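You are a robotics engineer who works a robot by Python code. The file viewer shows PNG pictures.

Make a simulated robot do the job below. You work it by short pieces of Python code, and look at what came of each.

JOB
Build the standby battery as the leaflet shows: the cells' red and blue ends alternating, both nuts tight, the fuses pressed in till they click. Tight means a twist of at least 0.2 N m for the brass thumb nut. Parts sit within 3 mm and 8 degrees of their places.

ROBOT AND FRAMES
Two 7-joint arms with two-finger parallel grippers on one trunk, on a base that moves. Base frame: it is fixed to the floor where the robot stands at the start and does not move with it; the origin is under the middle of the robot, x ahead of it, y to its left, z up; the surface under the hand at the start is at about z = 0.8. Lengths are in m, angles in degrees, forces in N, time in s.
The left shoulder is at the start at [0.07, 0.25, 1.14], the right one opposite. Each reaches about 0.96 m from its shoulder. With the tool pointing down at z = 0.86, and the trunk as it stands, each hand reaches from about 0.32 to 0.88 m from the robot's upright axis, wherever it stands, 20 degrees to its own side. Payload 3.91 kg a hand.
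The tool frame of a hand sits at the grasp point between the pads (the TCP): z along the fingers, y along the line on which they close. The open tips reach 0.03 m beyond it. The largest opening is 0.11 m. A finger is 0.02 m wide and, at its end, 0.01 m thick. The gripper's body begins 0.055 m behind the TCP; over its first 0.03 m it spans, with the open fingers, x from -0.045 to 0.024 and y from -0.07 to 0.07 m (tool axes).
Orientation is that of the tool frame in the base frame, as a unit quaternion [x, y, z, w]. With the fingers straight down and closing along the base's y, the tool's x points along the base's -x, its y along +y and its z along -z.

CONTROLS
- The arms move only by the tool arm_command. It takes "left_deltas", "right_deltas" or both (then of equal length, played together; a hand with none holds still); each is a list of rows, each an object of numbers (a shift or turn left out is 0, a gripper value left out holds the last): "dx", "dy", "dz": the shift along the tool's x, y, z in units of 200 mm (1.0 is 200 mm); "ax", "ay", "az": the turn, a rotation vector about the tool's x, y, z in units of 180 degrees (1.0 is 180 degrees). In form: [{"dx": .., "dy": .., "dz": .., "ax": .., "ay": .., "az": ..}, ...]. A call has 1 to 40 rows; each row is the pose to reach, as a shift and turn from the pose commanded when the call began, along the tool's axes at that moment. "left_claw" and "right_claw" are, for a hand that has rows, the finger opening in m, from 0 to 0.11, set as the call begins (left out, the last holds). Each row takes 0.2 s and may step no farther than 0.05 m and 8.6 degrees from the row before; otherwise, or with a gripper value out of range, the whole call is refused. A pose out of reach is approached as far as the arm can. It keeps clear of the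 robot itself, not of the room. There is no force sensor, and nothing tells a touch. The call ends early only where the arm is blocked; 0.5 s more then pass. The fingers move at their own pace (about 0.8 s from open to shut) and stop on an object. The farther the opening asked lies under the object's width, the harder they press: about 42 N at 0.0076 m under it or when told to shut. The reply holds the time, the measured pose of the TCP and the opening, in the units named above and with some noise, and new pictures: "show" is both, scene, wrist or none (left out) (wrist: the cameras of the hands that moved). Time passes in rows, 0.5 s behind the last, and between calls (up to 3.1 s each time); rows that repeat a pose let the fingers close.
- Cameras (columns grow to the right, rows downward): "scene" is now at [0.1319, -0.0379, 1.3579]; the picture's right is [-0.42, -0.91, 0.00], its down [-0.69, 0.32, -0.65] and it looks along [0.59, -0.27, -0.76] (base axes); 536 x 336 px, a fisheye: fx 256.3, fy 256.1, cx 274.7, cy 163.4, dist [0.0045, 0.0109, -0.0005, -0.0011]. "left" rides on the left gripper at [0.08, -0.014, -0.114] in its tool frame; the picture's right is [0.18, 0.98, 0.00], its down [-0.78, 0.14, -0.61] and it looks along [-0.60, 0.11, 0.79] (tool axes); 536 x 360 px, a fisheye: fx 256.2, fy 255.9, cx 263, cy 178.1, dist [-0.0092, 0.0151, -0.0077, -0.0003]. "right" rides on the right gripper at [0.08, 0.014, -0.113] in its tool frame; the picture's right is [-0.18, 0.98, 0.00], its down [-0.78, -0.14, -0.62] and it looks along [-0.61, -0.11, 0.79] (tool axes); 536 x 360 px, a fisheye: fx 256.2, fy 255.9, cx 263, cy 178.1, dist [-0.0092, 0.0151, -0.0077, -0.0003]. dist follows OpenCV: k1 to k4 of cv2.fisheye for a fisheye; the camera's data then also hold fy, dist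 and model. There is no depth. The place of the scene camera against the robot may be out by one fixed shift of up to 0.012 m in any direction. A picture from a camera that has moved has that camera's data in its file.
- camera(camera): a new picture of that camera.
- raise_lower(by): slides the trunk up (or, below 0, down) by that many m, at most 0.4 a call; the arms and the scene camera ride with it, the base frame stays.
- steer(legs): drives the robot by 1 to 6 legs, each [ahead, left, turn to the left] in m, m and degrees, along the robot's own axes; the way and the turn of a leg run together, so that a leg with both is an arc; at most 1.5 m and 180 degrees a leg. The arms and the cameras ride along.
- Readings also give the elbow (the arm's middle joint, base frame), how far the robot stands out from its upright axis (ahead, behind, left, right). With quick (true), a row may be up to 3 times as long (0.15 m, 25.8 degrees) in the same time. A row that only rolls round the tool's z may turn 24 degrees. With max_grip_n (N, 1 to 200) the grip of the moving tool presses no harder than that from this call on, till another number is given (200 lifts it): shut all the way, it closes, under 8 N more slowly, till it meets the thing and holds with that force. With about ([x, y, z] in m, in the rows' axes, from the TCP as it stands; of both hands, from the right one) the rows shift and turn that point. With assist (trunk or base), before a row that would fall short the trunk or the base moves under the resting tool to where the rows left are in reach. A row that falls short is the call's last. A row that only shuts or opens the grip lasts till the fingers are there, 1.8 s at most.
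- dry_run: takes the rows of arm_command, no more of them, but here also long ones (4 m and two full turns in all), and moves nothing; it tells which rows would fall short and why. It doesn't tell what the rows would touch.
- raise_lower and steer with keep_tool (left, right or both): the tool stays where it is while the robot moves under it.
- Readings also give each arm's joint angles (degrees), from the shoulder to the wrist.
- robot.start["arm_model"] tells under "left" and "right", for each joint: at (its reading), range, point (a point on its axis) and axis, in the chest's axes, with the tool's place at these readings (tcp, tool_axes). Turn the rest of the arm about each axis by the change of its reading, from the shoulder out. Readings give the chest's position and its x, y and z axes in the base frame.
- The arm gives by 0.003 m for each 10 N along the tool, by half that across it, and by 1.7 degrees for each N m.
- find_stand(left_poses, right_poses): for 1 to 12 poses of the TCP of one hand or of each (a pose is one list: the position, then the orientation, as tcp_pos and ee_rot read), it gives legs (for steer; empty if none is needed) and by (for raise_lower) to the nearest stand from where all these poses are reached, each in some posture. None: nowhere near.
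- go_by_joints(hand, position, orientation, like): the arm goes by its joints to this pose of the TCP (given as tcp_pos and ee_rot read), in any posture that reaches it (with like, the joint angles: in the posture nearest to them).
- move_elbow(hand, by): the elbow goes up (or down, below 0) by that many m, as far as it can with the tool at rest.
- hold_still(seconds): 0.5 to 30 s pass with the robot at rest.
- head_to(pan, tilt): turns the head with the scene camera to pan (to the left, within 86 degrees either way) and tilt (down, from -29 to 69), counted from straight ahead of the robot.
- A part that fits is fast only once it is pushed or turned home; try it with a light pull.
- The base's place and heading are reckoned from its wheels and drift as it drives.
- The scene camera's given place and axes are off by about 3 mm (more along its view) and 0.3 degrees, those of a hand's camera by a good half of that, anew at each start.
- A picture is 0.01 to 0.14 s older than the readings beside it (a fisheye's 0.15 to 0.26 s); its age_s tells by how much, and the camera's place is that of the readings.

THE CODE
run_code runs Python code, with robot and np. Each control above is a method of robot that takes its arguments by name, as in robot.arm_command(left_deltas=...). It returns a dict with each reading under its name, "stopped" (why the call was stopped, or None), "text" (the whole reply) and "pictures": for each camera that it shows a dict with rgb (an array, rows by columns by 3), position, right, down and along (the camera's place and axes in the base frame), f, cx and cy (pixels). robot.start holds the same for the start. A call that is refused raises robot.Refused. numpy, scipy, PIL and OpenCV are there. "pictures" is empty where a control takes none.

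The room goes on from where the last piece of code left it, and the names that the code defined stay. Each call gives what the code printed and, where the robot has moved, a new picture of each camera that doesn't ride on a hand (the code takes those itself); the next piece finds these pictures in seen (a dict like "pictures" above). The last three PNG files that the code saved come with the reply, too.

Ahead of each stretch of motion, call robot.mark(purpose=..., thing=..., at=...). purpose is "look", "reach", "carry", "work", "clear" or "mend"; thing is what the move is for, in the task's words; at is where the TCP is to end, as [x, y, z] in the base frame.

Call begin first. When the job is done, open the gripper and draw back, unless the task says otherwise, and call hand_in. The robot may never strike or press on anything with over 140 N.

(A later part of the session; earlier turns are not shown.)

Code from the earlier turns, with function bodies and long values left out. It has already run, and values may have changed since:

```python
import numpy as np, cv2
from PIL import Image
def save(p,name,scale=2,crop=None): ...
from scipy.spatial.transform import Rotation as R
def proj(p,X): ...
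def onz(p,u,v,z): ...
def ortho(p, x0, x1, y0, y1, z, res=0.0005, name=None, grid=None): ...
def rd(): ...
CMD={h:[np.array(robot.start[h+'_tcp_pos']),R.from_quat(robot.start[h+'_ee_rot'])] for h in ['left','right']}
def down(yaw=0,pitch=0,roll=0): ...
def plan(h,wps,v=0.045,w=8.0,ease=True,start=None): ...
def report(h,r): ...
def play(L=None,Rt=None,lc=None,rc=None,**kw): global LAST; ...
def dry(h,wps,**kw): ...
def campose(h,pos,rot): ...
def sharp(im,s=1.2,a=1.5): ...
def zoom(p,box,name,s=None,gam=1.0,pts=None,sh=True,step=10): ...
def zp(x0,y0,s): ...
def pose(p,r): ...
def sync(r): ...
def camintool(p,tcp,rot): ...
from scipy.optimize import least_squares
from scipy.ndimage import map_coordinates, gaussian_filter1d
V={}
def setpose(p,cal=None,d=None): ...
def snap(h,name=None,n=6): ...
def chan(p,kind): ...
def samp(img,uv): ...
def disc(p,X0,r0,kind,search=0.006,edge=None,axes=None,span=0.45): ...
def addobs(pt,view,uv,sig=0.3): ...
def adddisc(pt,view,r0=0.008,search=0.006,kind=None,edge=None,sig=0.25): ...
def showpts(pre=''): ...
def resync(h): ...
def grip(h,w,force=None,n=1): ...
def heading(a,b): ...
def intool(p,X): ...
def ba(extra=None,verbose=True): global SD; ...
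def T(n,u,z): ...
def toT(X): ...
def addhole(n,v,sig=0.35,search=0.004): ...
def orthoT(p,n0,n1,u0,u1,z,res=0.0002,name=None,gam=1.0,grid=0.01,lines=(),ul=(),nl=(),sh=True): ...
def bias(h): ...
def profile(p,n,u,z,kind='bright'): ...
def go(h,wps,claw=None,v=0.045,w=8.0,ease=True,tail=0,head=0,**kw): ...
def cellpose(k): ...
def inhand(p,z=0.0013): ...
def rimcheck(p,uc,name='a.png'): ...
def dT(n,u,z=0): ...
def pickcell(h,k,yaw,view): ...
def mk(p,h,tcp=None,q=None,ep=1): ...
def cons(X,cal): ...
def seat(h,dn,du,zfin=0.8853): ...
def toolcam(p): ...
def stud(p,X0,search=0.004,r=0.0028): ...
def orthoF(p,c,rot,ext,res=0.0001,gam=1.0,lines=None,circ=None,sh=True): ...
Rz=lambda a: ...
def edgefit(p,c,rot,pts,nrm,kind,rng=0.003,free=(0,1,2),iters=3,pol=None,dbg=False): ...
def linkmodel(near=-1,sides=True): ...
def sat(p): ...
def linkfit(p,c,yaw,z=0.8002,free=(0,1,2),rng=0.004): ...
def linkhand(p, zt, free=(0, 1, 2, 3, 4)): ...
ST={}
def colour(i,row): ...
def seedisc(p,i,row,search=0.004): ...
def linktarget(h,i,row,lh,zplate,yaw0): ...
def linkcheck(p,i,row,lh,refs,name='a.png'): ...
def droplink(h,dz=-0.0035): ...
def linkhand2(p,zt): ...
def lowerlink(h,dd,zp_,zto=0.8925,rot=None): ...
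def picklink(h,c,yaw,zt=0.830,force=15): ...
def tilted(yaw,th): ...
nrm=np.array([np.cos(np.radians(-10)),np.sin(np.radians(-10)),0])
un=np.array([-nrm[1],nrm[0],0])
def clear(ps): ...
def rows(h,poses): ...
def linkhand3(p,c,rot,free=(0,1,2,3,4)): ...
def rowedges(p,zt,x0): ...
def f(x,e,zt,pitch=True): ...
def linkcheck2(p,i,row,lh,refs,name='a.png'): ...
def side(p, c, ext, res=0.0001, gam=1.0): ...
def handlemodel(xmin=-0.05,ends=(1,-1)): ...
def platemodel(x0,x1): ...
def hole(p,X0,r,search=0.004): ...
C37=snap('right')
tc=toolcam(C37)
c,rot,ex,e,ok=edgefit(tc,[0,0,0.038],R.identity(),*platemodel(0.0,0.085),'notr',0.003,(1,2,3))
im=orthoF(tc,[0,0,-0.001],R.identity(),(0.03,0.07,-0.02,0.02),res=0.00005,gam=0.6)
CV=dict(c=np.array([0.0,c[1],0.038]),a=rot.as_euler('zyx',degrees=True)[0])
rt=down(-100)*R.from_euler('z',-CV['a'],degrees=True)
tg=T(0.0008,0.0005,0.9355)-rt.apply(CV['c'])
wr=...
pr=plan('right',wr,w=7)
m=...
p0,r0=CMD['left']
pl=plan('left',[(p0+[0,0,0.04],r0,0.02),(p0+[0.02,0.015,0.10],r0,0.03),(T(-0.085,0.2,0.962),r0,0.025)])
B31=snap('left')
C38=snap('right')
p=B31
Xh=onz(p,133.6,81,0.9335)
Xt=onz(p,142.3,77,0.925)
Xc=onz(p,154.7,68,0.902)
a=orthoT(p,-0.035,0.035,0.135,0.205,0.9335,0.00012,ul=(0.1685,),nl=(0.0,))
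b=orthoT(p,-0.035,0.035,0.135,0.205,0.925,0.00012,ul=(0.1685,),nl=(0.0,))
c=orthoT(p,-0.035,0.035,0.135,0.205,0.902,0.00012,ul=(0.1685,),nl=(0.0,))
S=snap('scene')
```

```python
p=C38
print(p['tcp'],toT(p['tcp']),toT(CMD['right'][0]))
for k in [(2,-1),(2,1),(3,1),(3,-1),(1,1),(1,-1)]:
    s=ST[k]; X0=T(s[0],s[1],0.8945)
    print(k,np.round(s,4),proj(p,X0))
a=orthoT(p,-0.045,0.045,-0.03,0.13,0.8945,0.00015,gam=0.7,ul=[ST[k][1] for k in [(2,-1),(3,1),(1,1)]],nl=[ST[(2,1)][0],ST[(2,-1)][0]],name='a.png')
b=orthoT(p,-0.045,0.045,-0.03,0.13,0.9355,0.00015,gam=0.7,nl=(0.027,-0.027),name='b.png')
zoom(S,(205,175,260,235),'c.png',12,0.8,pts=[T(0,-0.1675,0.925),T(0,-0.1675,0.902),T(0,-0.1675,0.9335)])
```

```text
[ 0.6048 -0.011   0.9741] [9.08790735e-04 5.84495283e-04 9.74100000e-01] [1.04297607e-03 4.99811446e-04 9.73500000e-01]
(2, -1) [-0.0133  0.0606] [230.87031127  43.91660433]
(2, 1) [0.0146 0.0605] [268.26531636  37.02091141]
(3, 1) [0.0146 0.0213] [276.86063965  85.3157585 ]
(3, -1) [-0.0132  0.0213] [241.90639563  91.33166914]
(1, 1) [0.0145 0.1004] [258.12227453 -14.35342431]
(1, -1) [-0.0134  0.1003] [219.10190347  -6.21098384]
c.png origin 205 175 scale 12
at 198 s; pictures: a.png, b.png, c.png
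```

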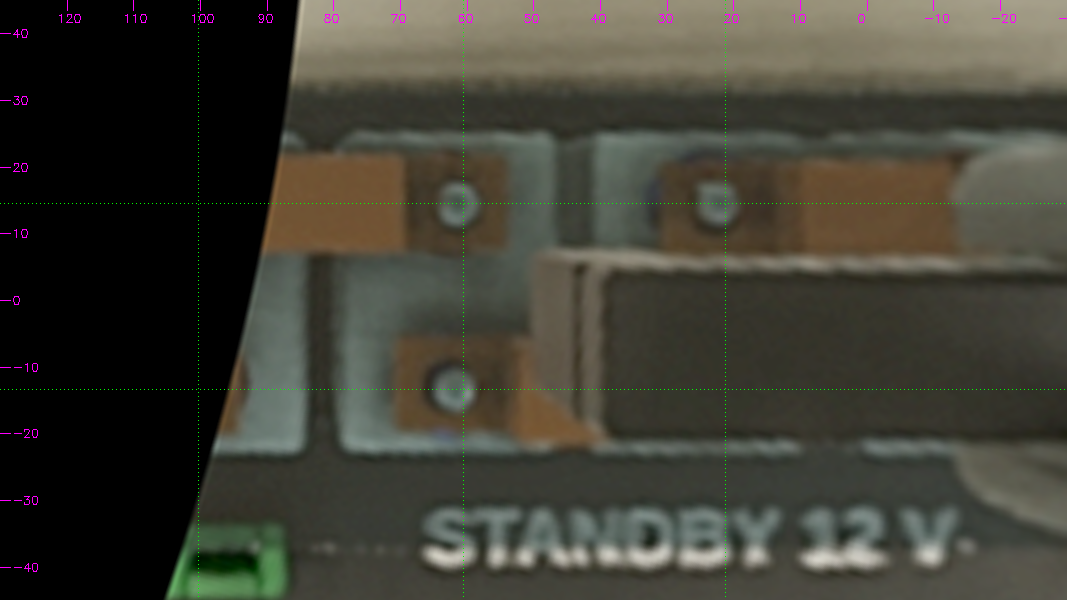

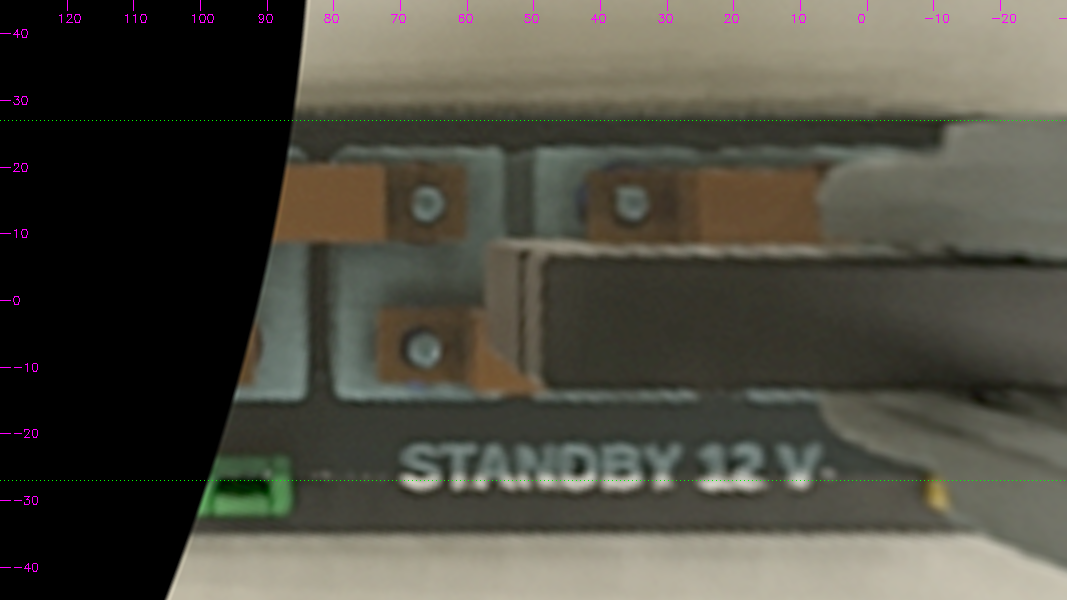

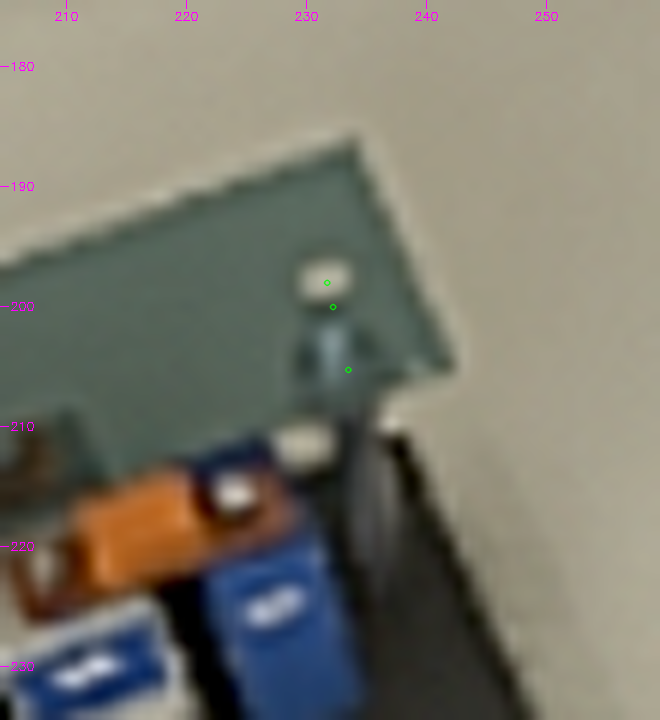

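```python
tgt=CMD['right'][0]+dT(-0.0009,0,-0.005)
robot.mark(purpose='carry',thing='clear cover',at=[float(x) for x in (tgt+[0,0,-0.0245])])
go('right',[(tgt,None)],v=0.005,ease=False,tail=1)
B32=snap('left','B32'); C39=snap('right','C39'); S=snap('scene')
p=B32
a=orthoT(p,-0.03,0.035,0.14,0.19,0.9285,0.0001,ul=(0.167,),nl=(0.0,))
b=orthoT(p,-0.03,0.035,0.14,0.19,0.925,0.0001,ul=(0.167,),nl=(0.0,))
Image.fromarray(np.hstack([a,b])).save('a.png')
zoom(S,(215,180,250,220),'c.png',18,0.8)
b=orthoT(C39,-0.045,0.045,-0.03,0.11,0.9305,0.00015,gam=0.7,nl=(0.027,-0.027),name='b.png')
```

```text
right t 198.4 pos [ 0.6036 -0.0113  0.9693] err mm [-0.4 -0.3  0.8] rot err [-0.07  0.09 -0.1 ] w 0.0159 J [83.7, 7.1, -90.5, 102.7, -96.6, 90.1, 5.4] 
c.png origin 215 180 scale 18
at 198 s; pictures: scene, a.png, c.png, b.png
```

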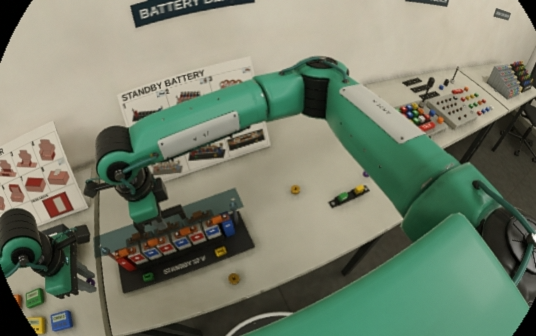

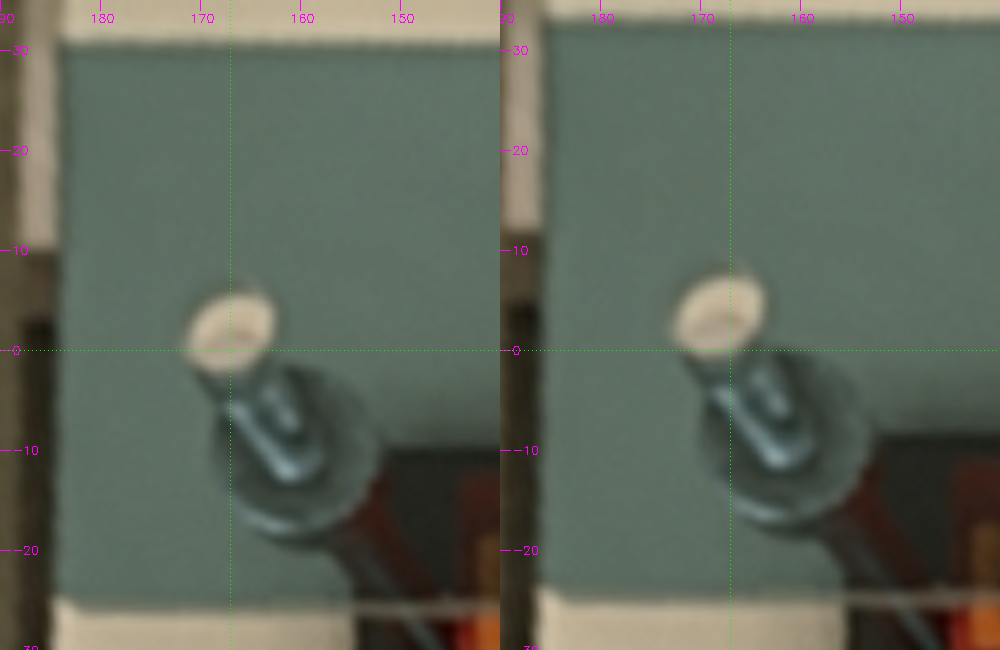

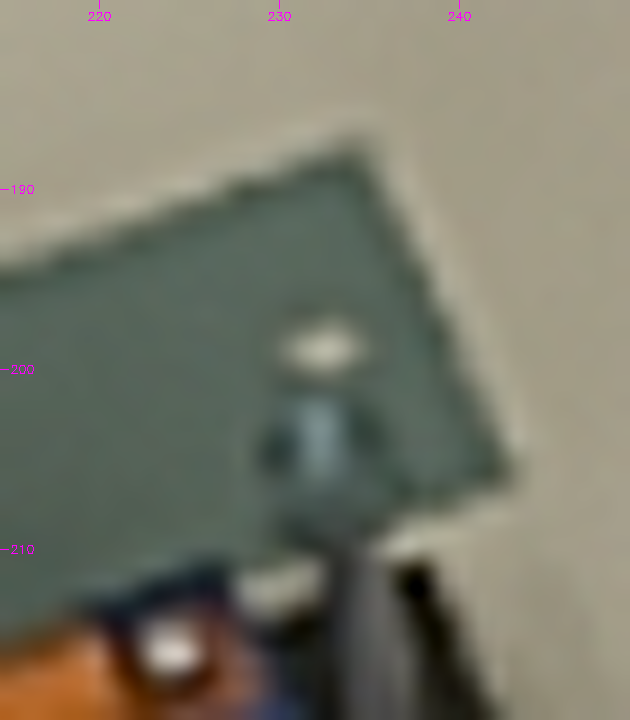

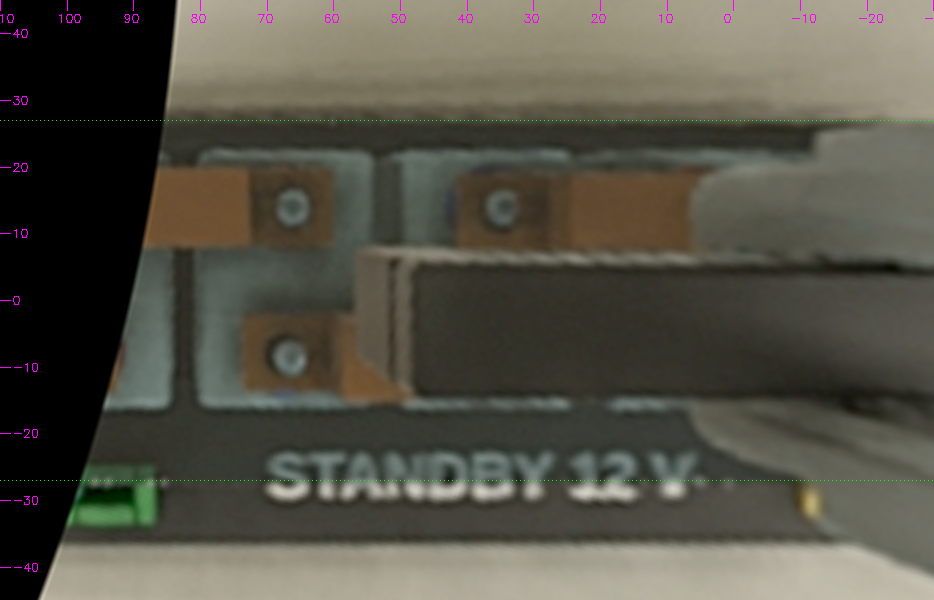

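```python
def prof(p,n0,n1,us,z,kind='bright',mode='edge',sgn=1):
    img=chan(p,kind) if isinstance(kind,str) else kind; ns=np.arange(n0,n1,0.00005); out=[]
    for u in us:
        uu=u+np.linspace(-0.002,0.002,9)
        val=samp(img,proj(p,T(ns[None,:],uu[:,None],z))).mean(0)
        g=gaussian_filter1d(val,6,order=1)*sgn if mode=='edge' else -gaussian_filter1d(val,8,order=2)*sgn
        g[:12]=0; g[-12:]=0
        out.append((u,ns[g.argmax()],g.max()))
    return np.array(out)
def lf(o,label=''):
    s=least_squares(lambda x:x[0]+x[1]*(o[:,0]-o[:,0].mean())-o[:,1],[o[:,1].mean(),0],loss='cauchy',f_scale=0.00015,x_scale=0.001)
    print(label,'n %.2f mm at u %.0f, slope %.4f, mad %.2f'%(s.x[0]*1e3,o[:,0].mean()*1e3,s.x[1],np.median(np.abs(s.fun))*1e3)); return s.x
for p,z in [(C38,0.9355),(C39,0.9305)]:
    o=prof(p,-0.0405,-0.031,np.arange(-0.005,0.098,0.004),z,sgn=-1); lf(o,'tray front')
    f=p['rgb'].astype(np.float32)
    o=prof(p,-0.030,-0.024,np.r_[np.arange(-0.002,0.004,0.003),np.arange(0.072,0.086,0.003)],z,mode='ridge'); lf(o,'plate front'); print(np.round(o[:,1]*1e3,2))
    o=prof(p,0.024,0.033,np.arange(-0.005,0.08,0.004),z,sgn=1); lf(o,'back')
    for k in [(2,-1),(2,1),(3,1)]:
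        X,r,e=stud(p,T(*ST[k],0.8945)); print(k,np.round((toT(X)[:2]-ST[k])*1e3,2))
p=B32
o=prof(p,0.026,0.035,np.arange(0.105,0.18,0.004),0.9305,sgn=1); lf(o,'L far edge'); print(np.round(o[:,1]*1e3,1))
o=prof(p,-0.030,-0.021,np.arange(0.158,0.18,0.003),0.9265,sgn=-1); lf(o,'L near edge'); print(np.round(o[:,1]*1e3,1))
orthoT(p,-0.1,0.05,0.07,0.21,0.9285,0.0002,name='a.png');
```

```text
tray front n -35.11 mm at u 45, slope -0.0009, mad 0.03
plate front n -26.54 mm at u 56, slope 0.0080, mad 0.07
[-26.95 -27.   -26.65 -26.45 -26.4  -26.2  -26.15]
back n 29.77 mm at u 37, slope -0.0108, mad 0.06
(2, -1) [-0.14  1.32]
(2, 1) [-0.19  1.  ]
(3, 1) [-0.05  1.04]
tray front n -36.64 mm at u 45, slope -0.0012, mad 0.02
plate front n -27.67 mm at u 56, slope 0.0039, mad 0.08
[-27.95 -27.6  -28.05 -27.65 -27.65 -27.5  -27.35]
back n 26.89 mm at u 37, slope 0.0046, mad 0.14
(2, -1) [-0.54  2.16]
(2, 1) [-0.57  1.83]
(3, 1) [-0.61  1.95]
L far edge n 29.51 mm at u 141, slope 0.0020, mad 0.05
[30.3 30.  29.6 29.4 29.5 29.5 29.5 29.5 29.5 29.5 29.5 29.6 29.6 29.6
 29.5 29.6 29.6 29.6 29.7]
L near edge n -25.79 mm at u 168, slope -0.0038, mad 0.02
[-25.7 -25.7 -25.7 -25.8 -25.8 -25.8 -25.8 -25.8]
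at 198 s; pictures: a.png
```

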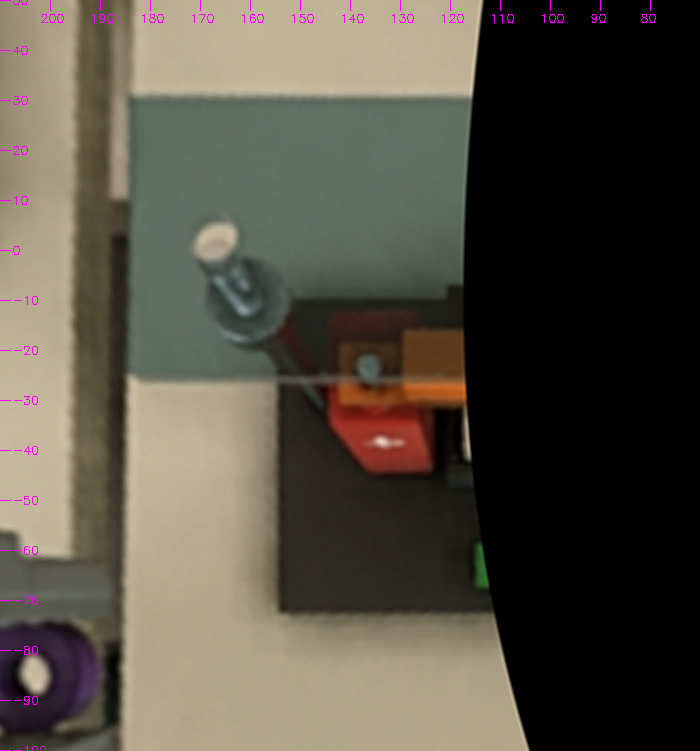

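```python
S=snap('scene',n=10)
a=orthoT(S,-0.11,0.06,-0.21,0.21,0.9285,0.0003,name='a.png',nl=(0.027,-0.027),ul=(0.168,-0.168))
b=orthoT(S,-0.11,0.06,-0.21,0.21,0.805,0.0003,name='b.png')
o=prof(S,0.018,0.04,np.r_[np.arange(-0.178,-0.06,0.008),np.arange(0.12,0.18,0.008)],0.9305,sgn=1); lf(o,'far edge'); print(np.round(o[:,1]*1e3,1))
o=prof(S,-0.10,-0.07,np.arange(-0.16,0.16,0.01),0.80,sgn=-1); lf(o,'tray front'); print(np.round(o[:,1]*1e3,1))
o=prof(B32,-0.076,-0.068,np.arange(0.115,0.15,0.003),0.9285,sgn=-1); lf(o,'L tray front')
```

```text
far edge n 27.60 mm at u -28, slope 0.0035, mad 0.23
[27.1 27.2 27.4 27.6 27.8 27.3 27.  27.2 27.5 27.9 27.9 27.3 27.1 27.3
 27.2 27.7 28.2 28.2 27.8 28.4 28.1 28.7 28.6]
tray front n -76.73 mm at u -5, slope -0.0040, mad 0.15
[-76.2 -76.3 -76.2 -76.1 -76.4 -76.7 -76.3 -76.6 -76.7 -76.5 -76.4 -76.4
 -76.4 -76.5 -76.9 -76.6 -76.3 -77.  -76.5 -76.4 -77.3 -76.4 -77.  -76.7
 -77.  -77.  -77.1 -77.4 -77.3 -77.4 -77.5 -77.6]
L tray front n -72.66 mm at u 132, slope -0.0031, mad 0.02
at 198 s; pictures: a.png, b.png
```

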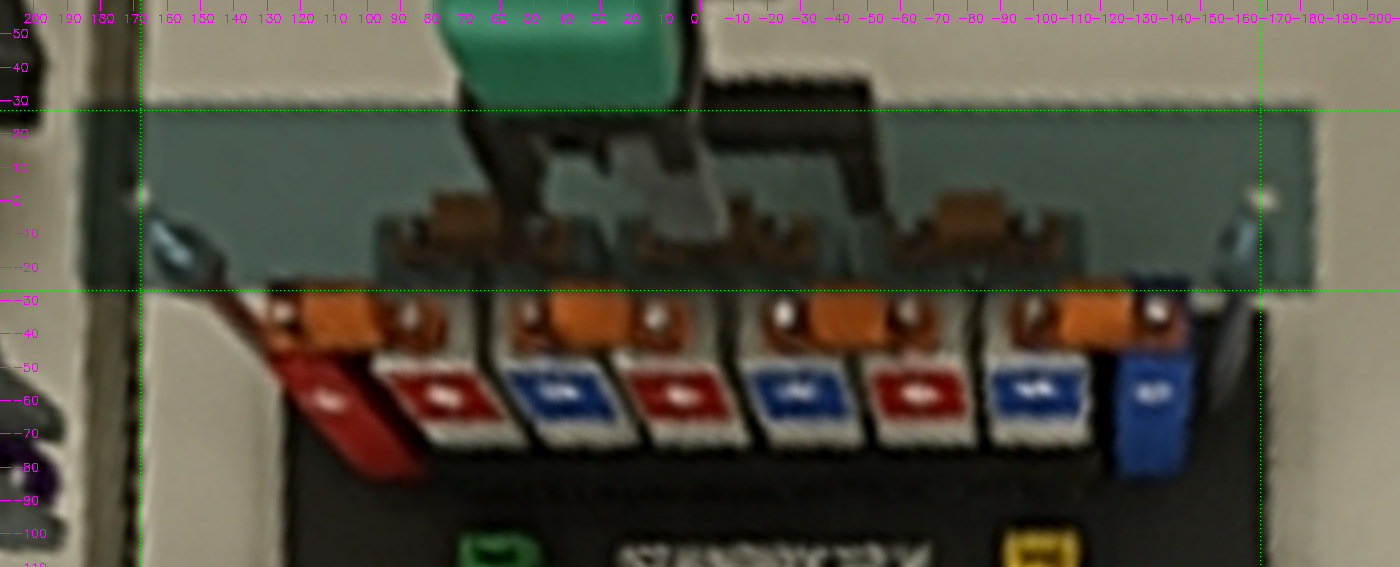

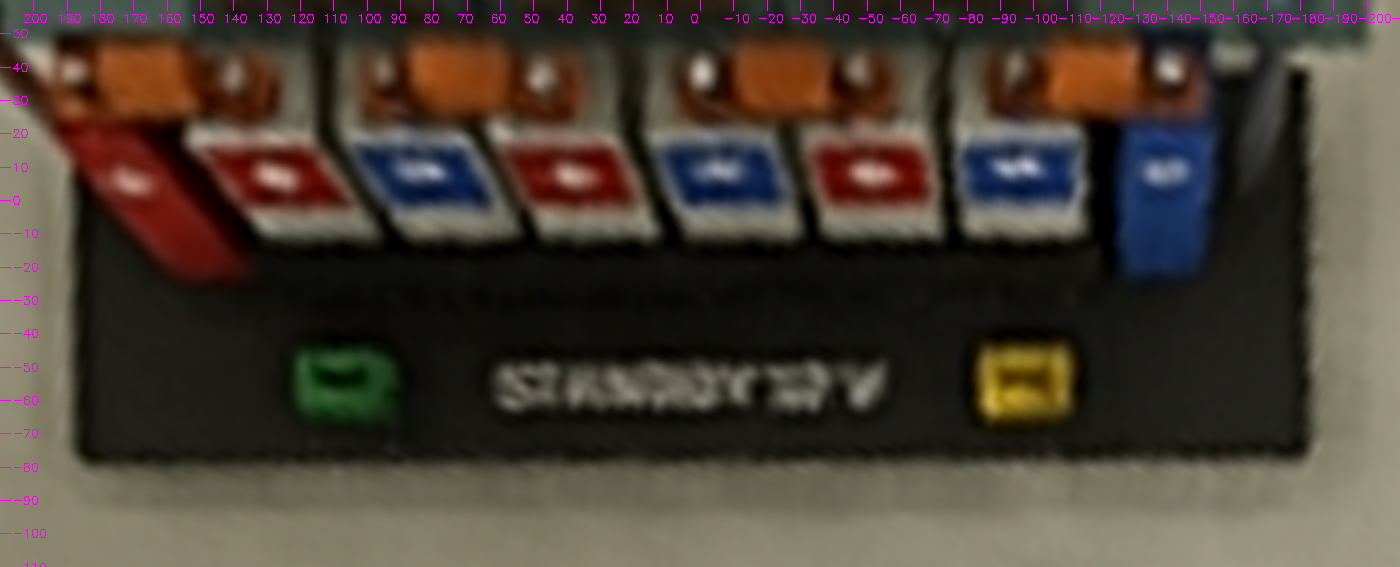

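```python
r1=Rz(0.35)*CMD['right'][1]
p0=CMD['right'][0].copy()
play(Rt=[(p0+[0,0,-0.0005],r1),(p0+[0,0,-0.002],r1),(p0+[0,0,-0.0045],r1),(p0+[0,0,-0.0075],r1),(p0+[0,0,-0.0075],r1)])
B33=snap('left','B33'); C40=snap('right','C40'); S=snap('scene')
p=B33
a=orthoT(p,-0.03,0.035,0.14,0.19,0.922,0.0001,ul=(0.167,),nl=(0.0,))
Image.fromarray(a).save('a.png')
zoom(S,(215,180,250,220),'c.png',18,0.8)
b=orthoT(C40,-0.045,0.045,-0.03,0.11,0.923,0.00015,gam=0.7,nl=(0.027,-0.027),name='b.png')
```

```text
right t 199.5 pos [ 0.6042 -0.0122  0.9667] err mm [ 0.2 -1.2  5.7] rot err [-0.34 -0.13  0.04] w 0.0159 J [83.6, 7.0, -90.8, 102.5, -96.9, 90.1, 4.8] 
c.png origin 215 180 scale 18
at 200 s; pictures: scene, a.png, c.png, b.png
```

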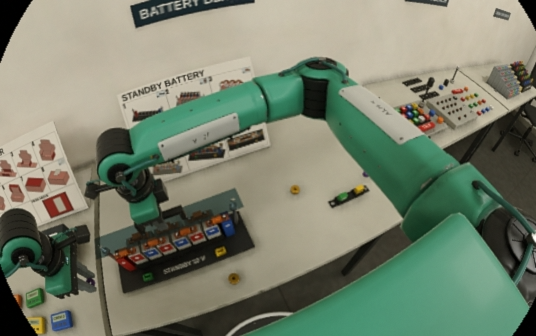

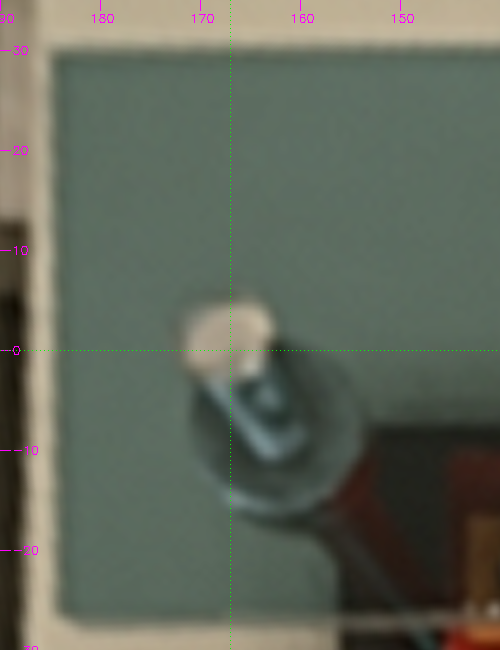

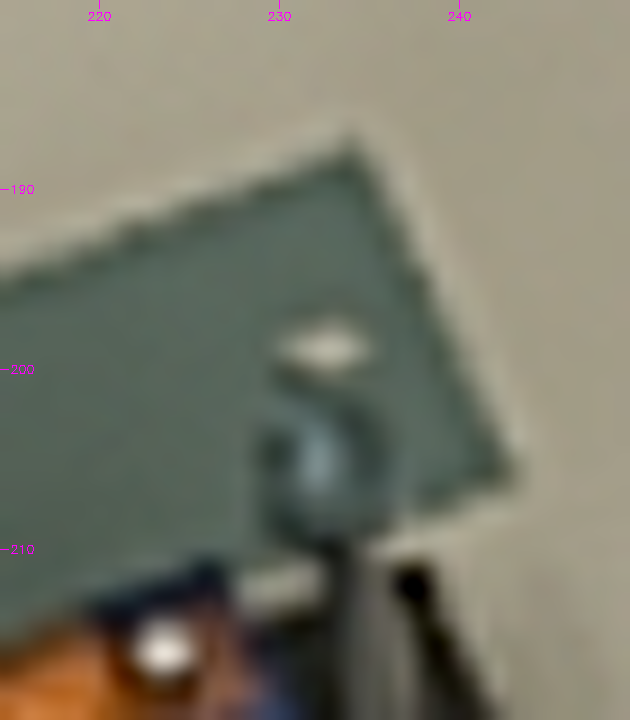

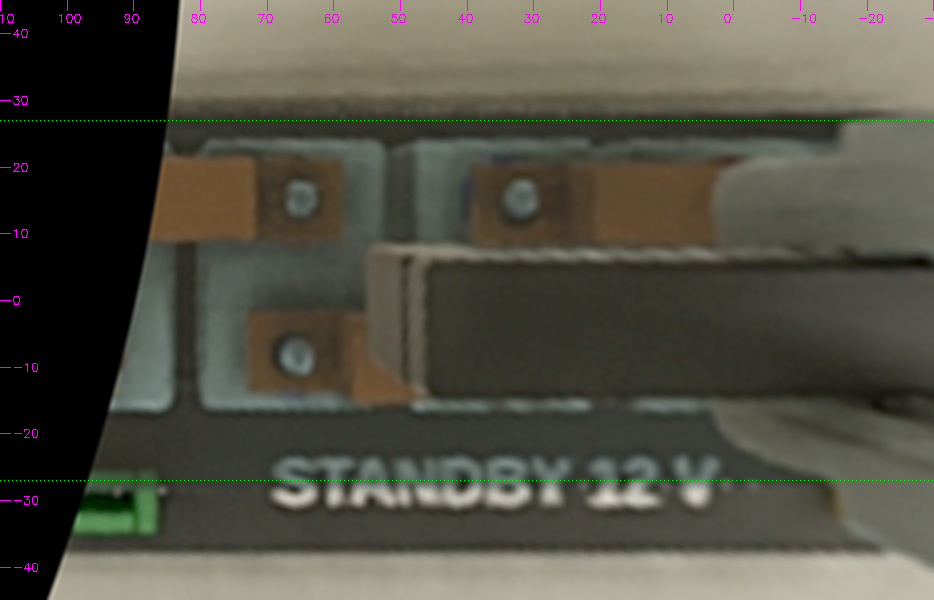

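```python
for k,p in V.items():
    if p['rgb'].shape[0]==336: print(k,np.round(p['position'],4),np.round(p['along'],3))
print(np.round(S['position'],4),np.round(S['along'],3))
S=snap('scene','S_cov1',n=16)
o=prof(S,0.018,0.04,np.r_[np.arange(-0.178,-0.06,0.008),np.arange(0.12,0.18,0.008)],0.9305,sgn=1); lf(o,'far edge'); print(np.round(o[:,1]*1e3,1))
p=C40
o=prof(p,-0.0405,-0.031,np.arange(-0.005,0.098,0.004),0.928,sgn=-1); lf(o,'tray front')
o=prof(p,-0.031,-0.024,np.r_[np.arange(-0.004,0.002,0.003),np.arange(0.072,0.086,0.003)],0.928,mode='ridge'); lf(o,'plate front'); print(np.round(o[:,1]*1e3,2))
for k in [(2,-1),(2,1),(3,1)]:
    X,r,e=stud(p,T(*ST[k],0.8945)); print(k,np.round((toT(X)[:2]-ST[k])*1e3,2))
print(ST)
print([k for k in V])
```

```text
S1 [ 0.1412 -0.0347  1.3475] [ 0.584 -0.28  -0.762]
S2 [ 0.2695 -0.0799  1.3475] [ 0.528 -0.374 -0.762]
S3 [ 0.2684 -0.0788  1.3495] [ 0.529 -0.375 -0.761]
S4 [ 0.2698 -0.0791  1.345 ] [ 0.528 -0.375 -0.762]
S5 [ 0.2681 -0.0789  1.3487] [ 0.529 -0.375 -0.761]
S6 [ 0.2709 -0.0771  1.3505] [ 0.527 -0.376 -0.762]
[ 0.2683 -0.0762  1.4142] [ 0.529 -0.377 -0.761]
far edge n 25.08 mm at u -28, slope -0.0083, mad 0.09
[26.2 26.2 26.7 27.  26.3 26.  26.  26.  26.5 26.6 25.6 25.6 25.5 25.
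 25.5 23.8 23.7 23.9 23.6 23.6 23.6 23.5 23.4]
tray front n -36.36 mm at u 45, slope -0.0007, mad 0.02
plate front n -27.10 mm at u 55, slope -0.0028, mad 0.07
[-27.   -26.7  -27.6  -27.45 -27.15 -27.1  -27.15]
(2, -1) [0.95 1.78]
(2, 1) [1.1  1.44]
(3, 1) [1.2  1.31]
{(1, -1): array([-0.01341484,  0.10033078]), (1, 1): array([0.01447571, 0.10036875]), (2, -1): array([-0.01328275,  0.06058491]), (2, 1): array([0.01460256, 0.0604639 ]), (3, -1): array([-0.01323796,  0.02129258]), (3, 1): array([0.01463082, 0.02132292]), (4, -1): array([-0.01314539, -0.01931805]), (4, 1): array([ 0.01458972, -0.01942796]), (5, -1): array([-0.01289588, -0.05918929]), (5, 1): array([ 0.01488905, -0.05910045]), (6, -1): array([-0.01227769, -0.09972046]), (6, 1): array([ 0.01591907, -0.09957131]), (0, -1): array([-0.0131,  0.1408]), (7, -1): array([-0.0132, -0.1392])}
['L0', 'R0', 'S1', 'A1', 'A2', 'R2', 'S2', 'B1', 'B2', 'B3', 'B4', 'S3', 'B5', 'B7', 'B8', 'B9', 'B10', 'B11', 'C1', 'B12', 'C2', 'C3', 'C4', 'C5', 'C6', 'C7', 'C8', 'S4', 'C9', 'C10', 'C14', 'S5', 'C15', 'C16', 'C17', 'C18', 'C19', 'S6', 'B13', 'C35', 'B29', 'C36', 'B32', 'C39', 'B33', 'C40', 'S_cov1']
at 200 s; pictures: none, as the robot has not moved
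```

```python
robot.mark(purpose='mend',thing='clear cover',at=[0.6047,-0.011,0.967])
p0=CMD['right'][0].copy(); r1=CMD['right'][1]
p1=p0+dT(0.0006,0); p1[2]=0.9670
play(Rt=[(p1,r1),(p1,r1)])
B34=snap('left','B34'); C41=snap('right','C41'); S=snap('scene','S_cov2',n=12)
def covmeas(p,z):
    o=prof(p,-0.0405,-0.031,np.arange(-0.005,0.098,0.004),z,sgn=-1); lf(o,'tray front')
    o=prof(p,-0.031,-0.024,np.r_[np.arange(-0.004,0.002,0.003),np.arange(0.072,0.086,0.003)],z,mode='ridge'); lf(o,'plate front'); print(np.round(o[:,1]*1e3,2))
    for k in [(2,-1),(2,1),(3,1)]:
        X,r,e=stud(p,T(*ST[k],0.8945)); print(k,np.round((toT(X)[:2]-ST[k])*1e3,2))
    print('tcp',toT(p['tcp']))
covmeas(C41,0.929)
o=prof(S,0.018,0.04,np.r_[np.arange(-0.178,-0.06,0.008),np.arange(0.12,0.18,0.008)],0.929,sgn=1); lf(o,'far edge'); print(np.round(o[:,1]*1e3,1))
o=prof(S,-0.10,-0.07,np.arange(-0.16,0.16,0.01),0.80,sgn=-1); lf(o,'tray front')
a=orthoT(B34,-0.03,0.035,0.14,0.19,0.926,0.0001,ul=(0.167,),nl=(0.0,),name='a.png')
zoom(S,(215,180,250,220),'c.png',18,0.8);
```

```text
right t 200.1 pos [ 0.6047 -0.0118  0.9677] err mm [ 0.1 -0.7  0.7] rot err [-0.32  0.03  0.13] w 0.0159 J [83.7, 7.1, -90.6, 102.5, -96.5, 90.1, 4.7] 
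tray front n -36.09 mm at u 45, slope -0.0019, mad 0.03
plate front n -27.02 mm at u 55, slope -0.0021, mad 0.08
[-26.55 -26.95 -27.45 -27.15 -27.05 -27.05 -27.  ]
(2, -1) [0.63 2.07]
(2, 1) [1.13 1.6 ]
(3, 1) [1.04 1.38]
tcp [ 9.49228502e-04 -2.20715737e-04  9.67700000e-01]
far edge n 26.61 mm at u -28, slope -0.0090, mad 0.13
[28.  27.8 27.9 28.4 28.3 27.2 27.5 27.6 27.7 28.  28.1 26.8 27.  27.4
 26.9 25.2 25.2 25.5 25.  25.1 25.  24.7 24.9]
tray front n -76.44 mm at u -5, slope -0.0033, mad 0.28
c.png origin 215 180 scale 18
at 200 s; pictures: scene, a.png, c.png
```

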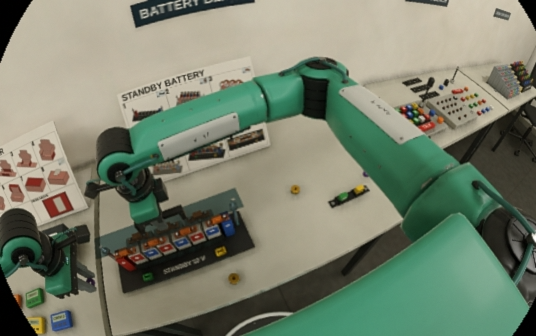

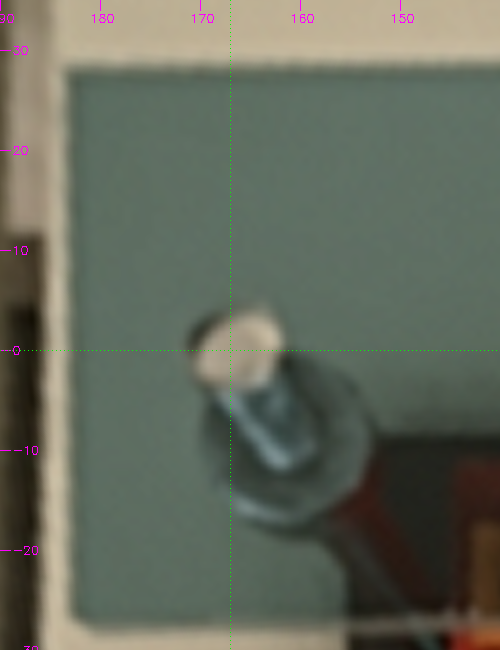

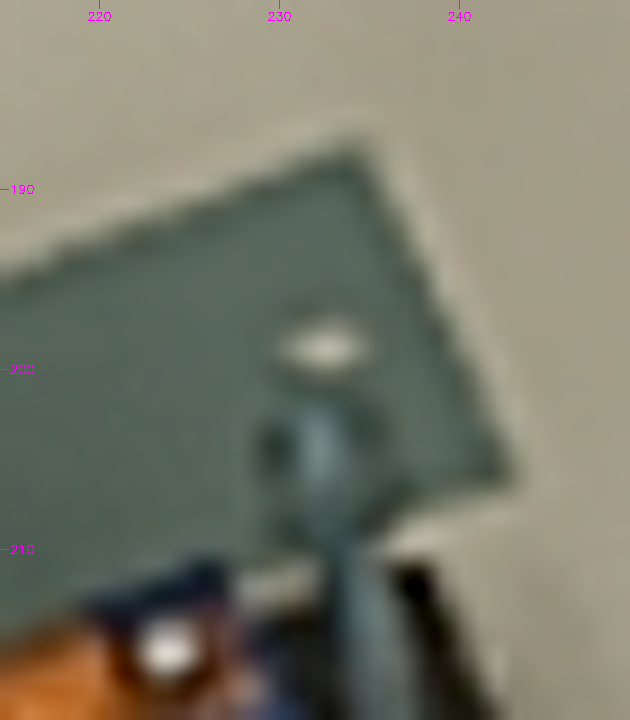

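```python
ims=[]
for k in ['S2','S3','S6','S_cov2']:
    p=V[k]
    c=T(0,-0.1675,0.91)
    ims.append(side(p,c,(-0.05,0.035,-0.03,0.03),res=0.00015,gam=0.9))
Image.fromarray(np.hstack(ims)).save('a.png')
ims=[]
for k in ['S2','S3','S6','S_cov2']:
    p=V[k]
    c=T(0,0.1685,0.91)
    ims.append(side(p,c,(-0.05,0.035,-0.03,0.03),res=0.00015,gam=0.9))
Image.fromarray(np.hstack(ims)).save('b.png')
for k,p in V.items():
    if p['rgb'].shape[0]==360:
        X=T(0,-0.1675,0.915); uv=proj(p,X)
        if 0<uv[0]<536 and 0<uv[1]<230: print(k,np.round(uv),np.round(np.linalg.norm(X-p['position']),3))
```

```text
L0 [139. 121.] 0.348
R0 [423. 189.] 0.427
R2 [486. 118.] 0.429
C4 [277. 196.] 0.225
C5 [140.  51.] 0.153
C6 [74. 89.] 0.102
at 200 s; pictures: a.png, b.png
```

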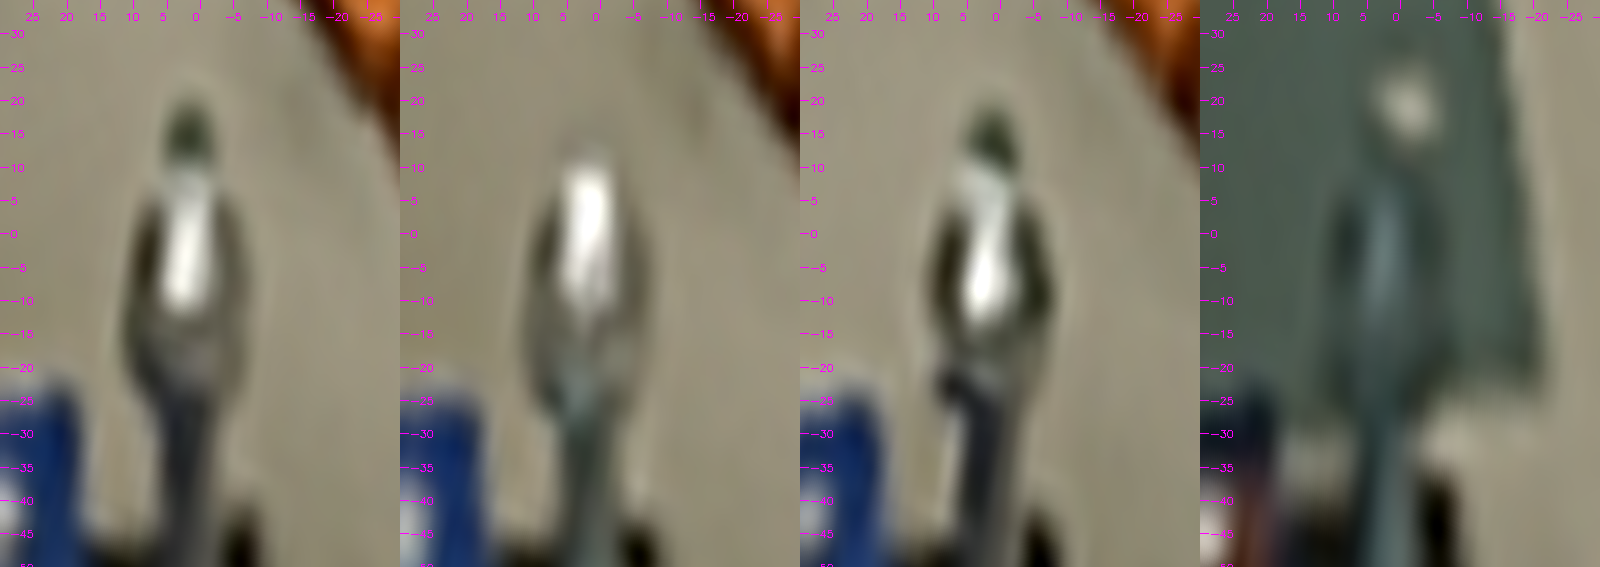

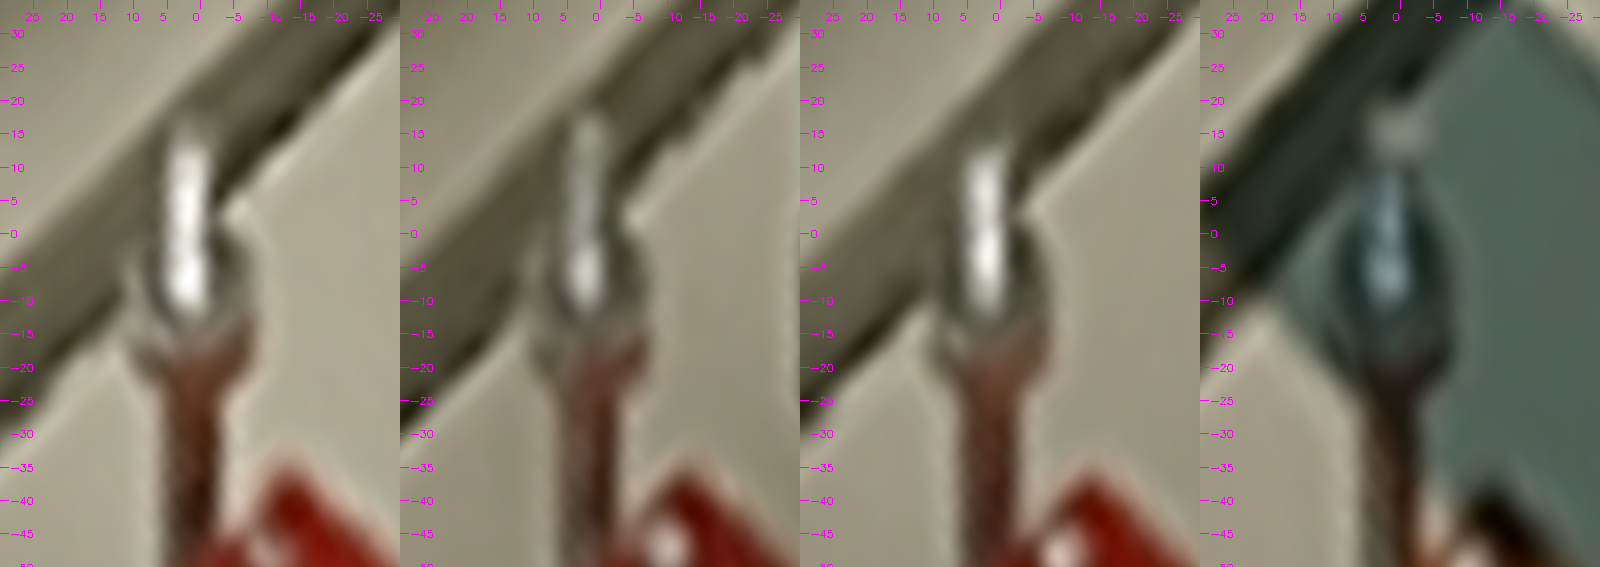

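```python
p0=CMD['right'][0].copy(); r1=CMD['right'][1]
p1=p0+dT(0.0003,0.002,0.0003)
play(Rt=[(p1,r1),(p1,r1),(p1,r1)])
B35=snap('left','B35'); C42=snap('right','C42'); S=snap('scene','S_cov3',n=12)
covmeas(C42,0.929)
a=orthoT(B35,-0.03,0.035,0.14,0.19,0.926,0.0001,ul=(0.167,),nl=(0.0,),name='a.png')
Image.fromarray(np.hstack([side(V[k],T(0,u,0.91),(-0.05,0.035,-0.03,0.03),res=0.00015,gam=0.9) for u in (0.1685,-0.1675) for k in ['S_cov2','S_cov3']])).save('b.png')
```

```text
right t 200.7 pos [ 0.604  -0.0093  0.9669] err mm [-1.3 -0.2 -0.4] rot err [-0.25 -0.06  0.13] w 0.0159 J [83.7, 6.8, -90.6, 102.3, -96.6, 90.1, 4.8] 
tray front n -36.49 mm at u 45, slope -0.0014, mad 0.03
plate front n -27.78 mm at u 55, slope -0.0032, mad 0.07
[-24.65 -27.6  -28.25 -27.8  -28.05 -27.85 -27.8 ]
(2, -1) [0.35 2.41]
(2, 1) [0.34 2.2 ]
(3, 1) [0.29 2.49]
tcp [-1.74257369e-04  2.11974992e-03  9.66900000e-01]
at 201 s; pictures: scene, a.png, b.png
```

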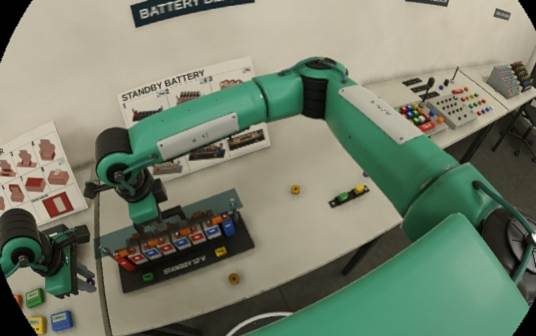

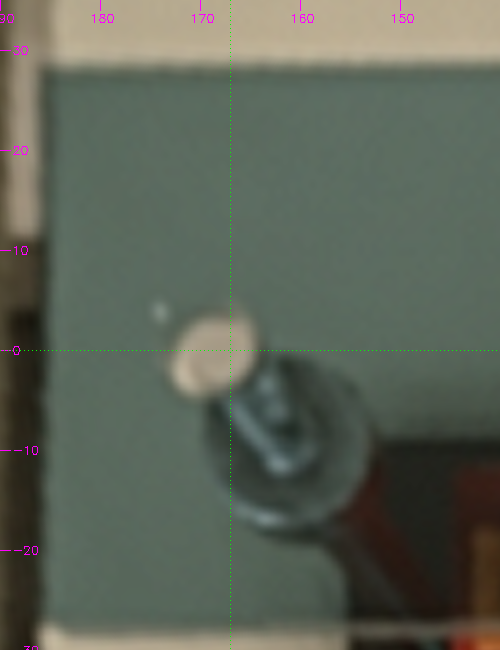

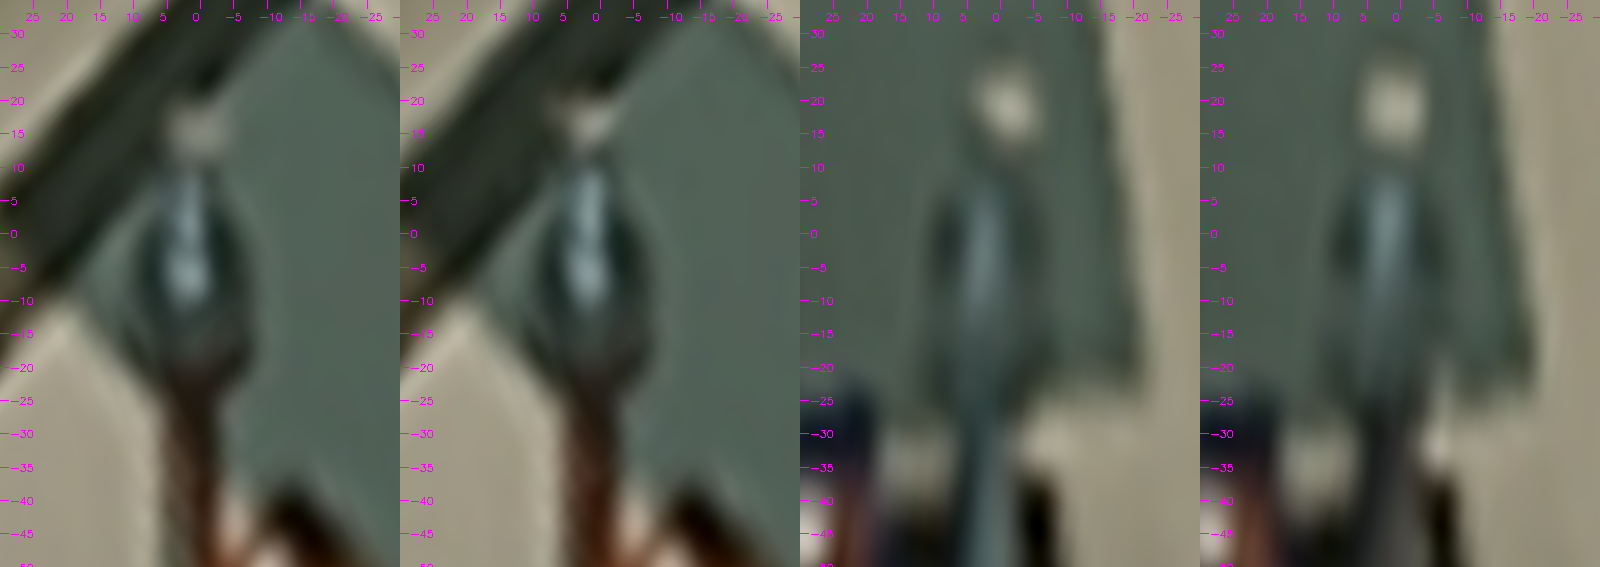

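```python
robot.mark(purpose='carry',thing='clear cover',at=[0.6054,-0.0093,0.9445])
p0=CMD['right'][0].copy(); r1=CMD['right'][1]
p1=p0+dT(0.0003,-0.0001)
play(Rt=[(p1+[0,0,-0.0015],r1),(p1+[0,0,-0.0035],r1),(p1+[0,0,-0.0055],r1),(p1+[0,0,-0.0055],r1)])
B36=snap('left','B36'); S=snap('scene','S_cov4',n=12)
a=orthoT(B36,-0.03,0.035,0.14,0.19,0.921,0.0001,ul=(0.167,),nl=(0.0,),name='a.png')
Image.fromarray(np.hstack([side(V[k],T(0,u,0.91),(-0.05,0.035,-0.03,0.03),res=0.00015,gam=0.9) for u in (0.1685,-0.1675) for k in ['S_cov3','S_cov4']])).save('b.png')
```

```text
right t 201.6 pos [ 0.6045 -0.0095  0.9624] err mm [-1.  -0.2  0.6] rot err [-0.16  0.01  0.04] w 0.0159 J [83.3, 6.8, -91.0, 102.1, -97.1, 89.7, 4.8]
at 202 s; pictures: scene, a.png, b.png
```

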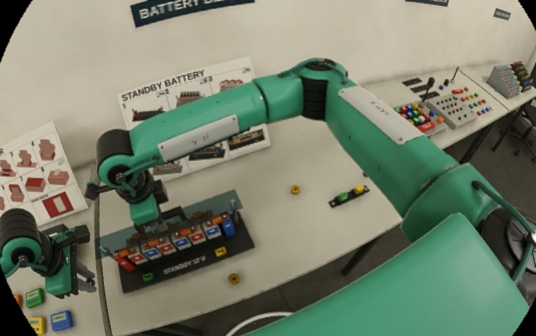

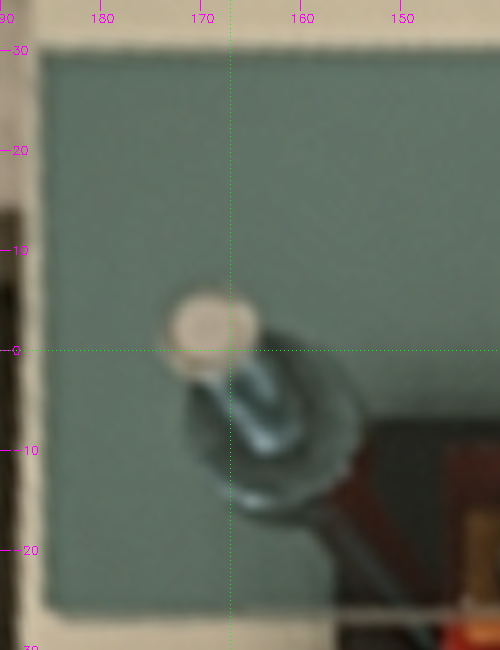

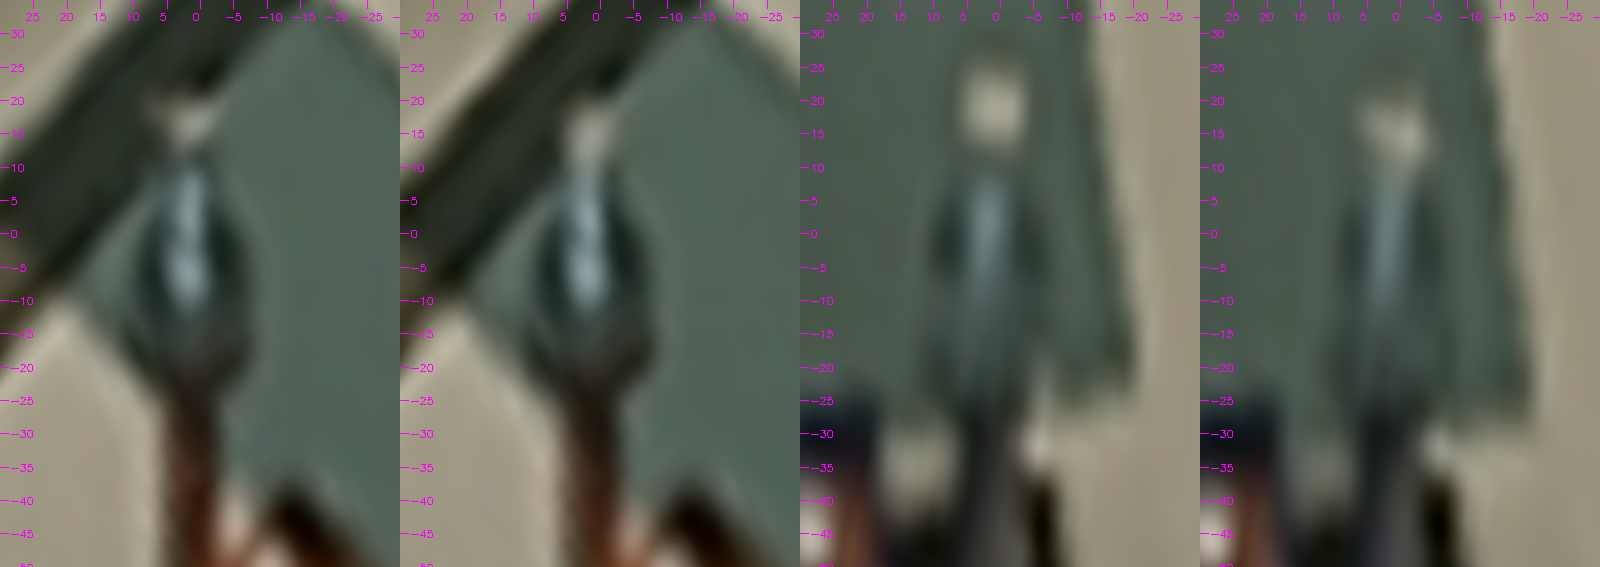

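```python
p1=CMD['right'][0].copy(); p1[2]=0.9435
go('right',[(p1,None)],v=0.006,tail=1)
B37=snap('left','B37'); S=snap('scene','S_cov5',n=12)
a=orthoT(B37,-0.035,0.035,0.14,0.195,0.904,0.0001,ul=(0.167,),nl=(0.0,),name='a.png')
Image.fromarray(np.hstack([side(V[k],T(0,u,0.91),(-0.05,0.035,-0.03,0.03),res=0.00015,gam=0.9) for u in (0.1685,-0.1675) for k in ['S_cov4','S_cov5']])).save('b.png')
o=prof(S,0.018,0.04,np.r_[np.arange(-0.178,-0.06,0.008),np.arange(0.12,0.18,0.008)],0.906,sgn=1); lf(o,'far edge'); print(np.round(o[:,1]*1e3,1))
```

```text
right t 202.9 pos [ 0.6043 -0.0098  0.9441] err mm [-1.2 -0.5  0.6] rot err [-0.32  0.03  0.04] w 0.0159 J [82.0, 6.7, -92.3, 101.6, -98.6, 88.7, 4.5] 
far edge n 27.98 mm at u -28, slope -0.0071, mad 0.16
[28.9 29.  29.4 29.2 29.  28.8 28.2 28.7 28.8 28.7 29.  28.4 27.9 28.2
 27.9 26.9 26.9 26.5 26.4 26.8 26.3 26.8 26.6]
at 203 s; pictures: scene, a.png, b.png
```

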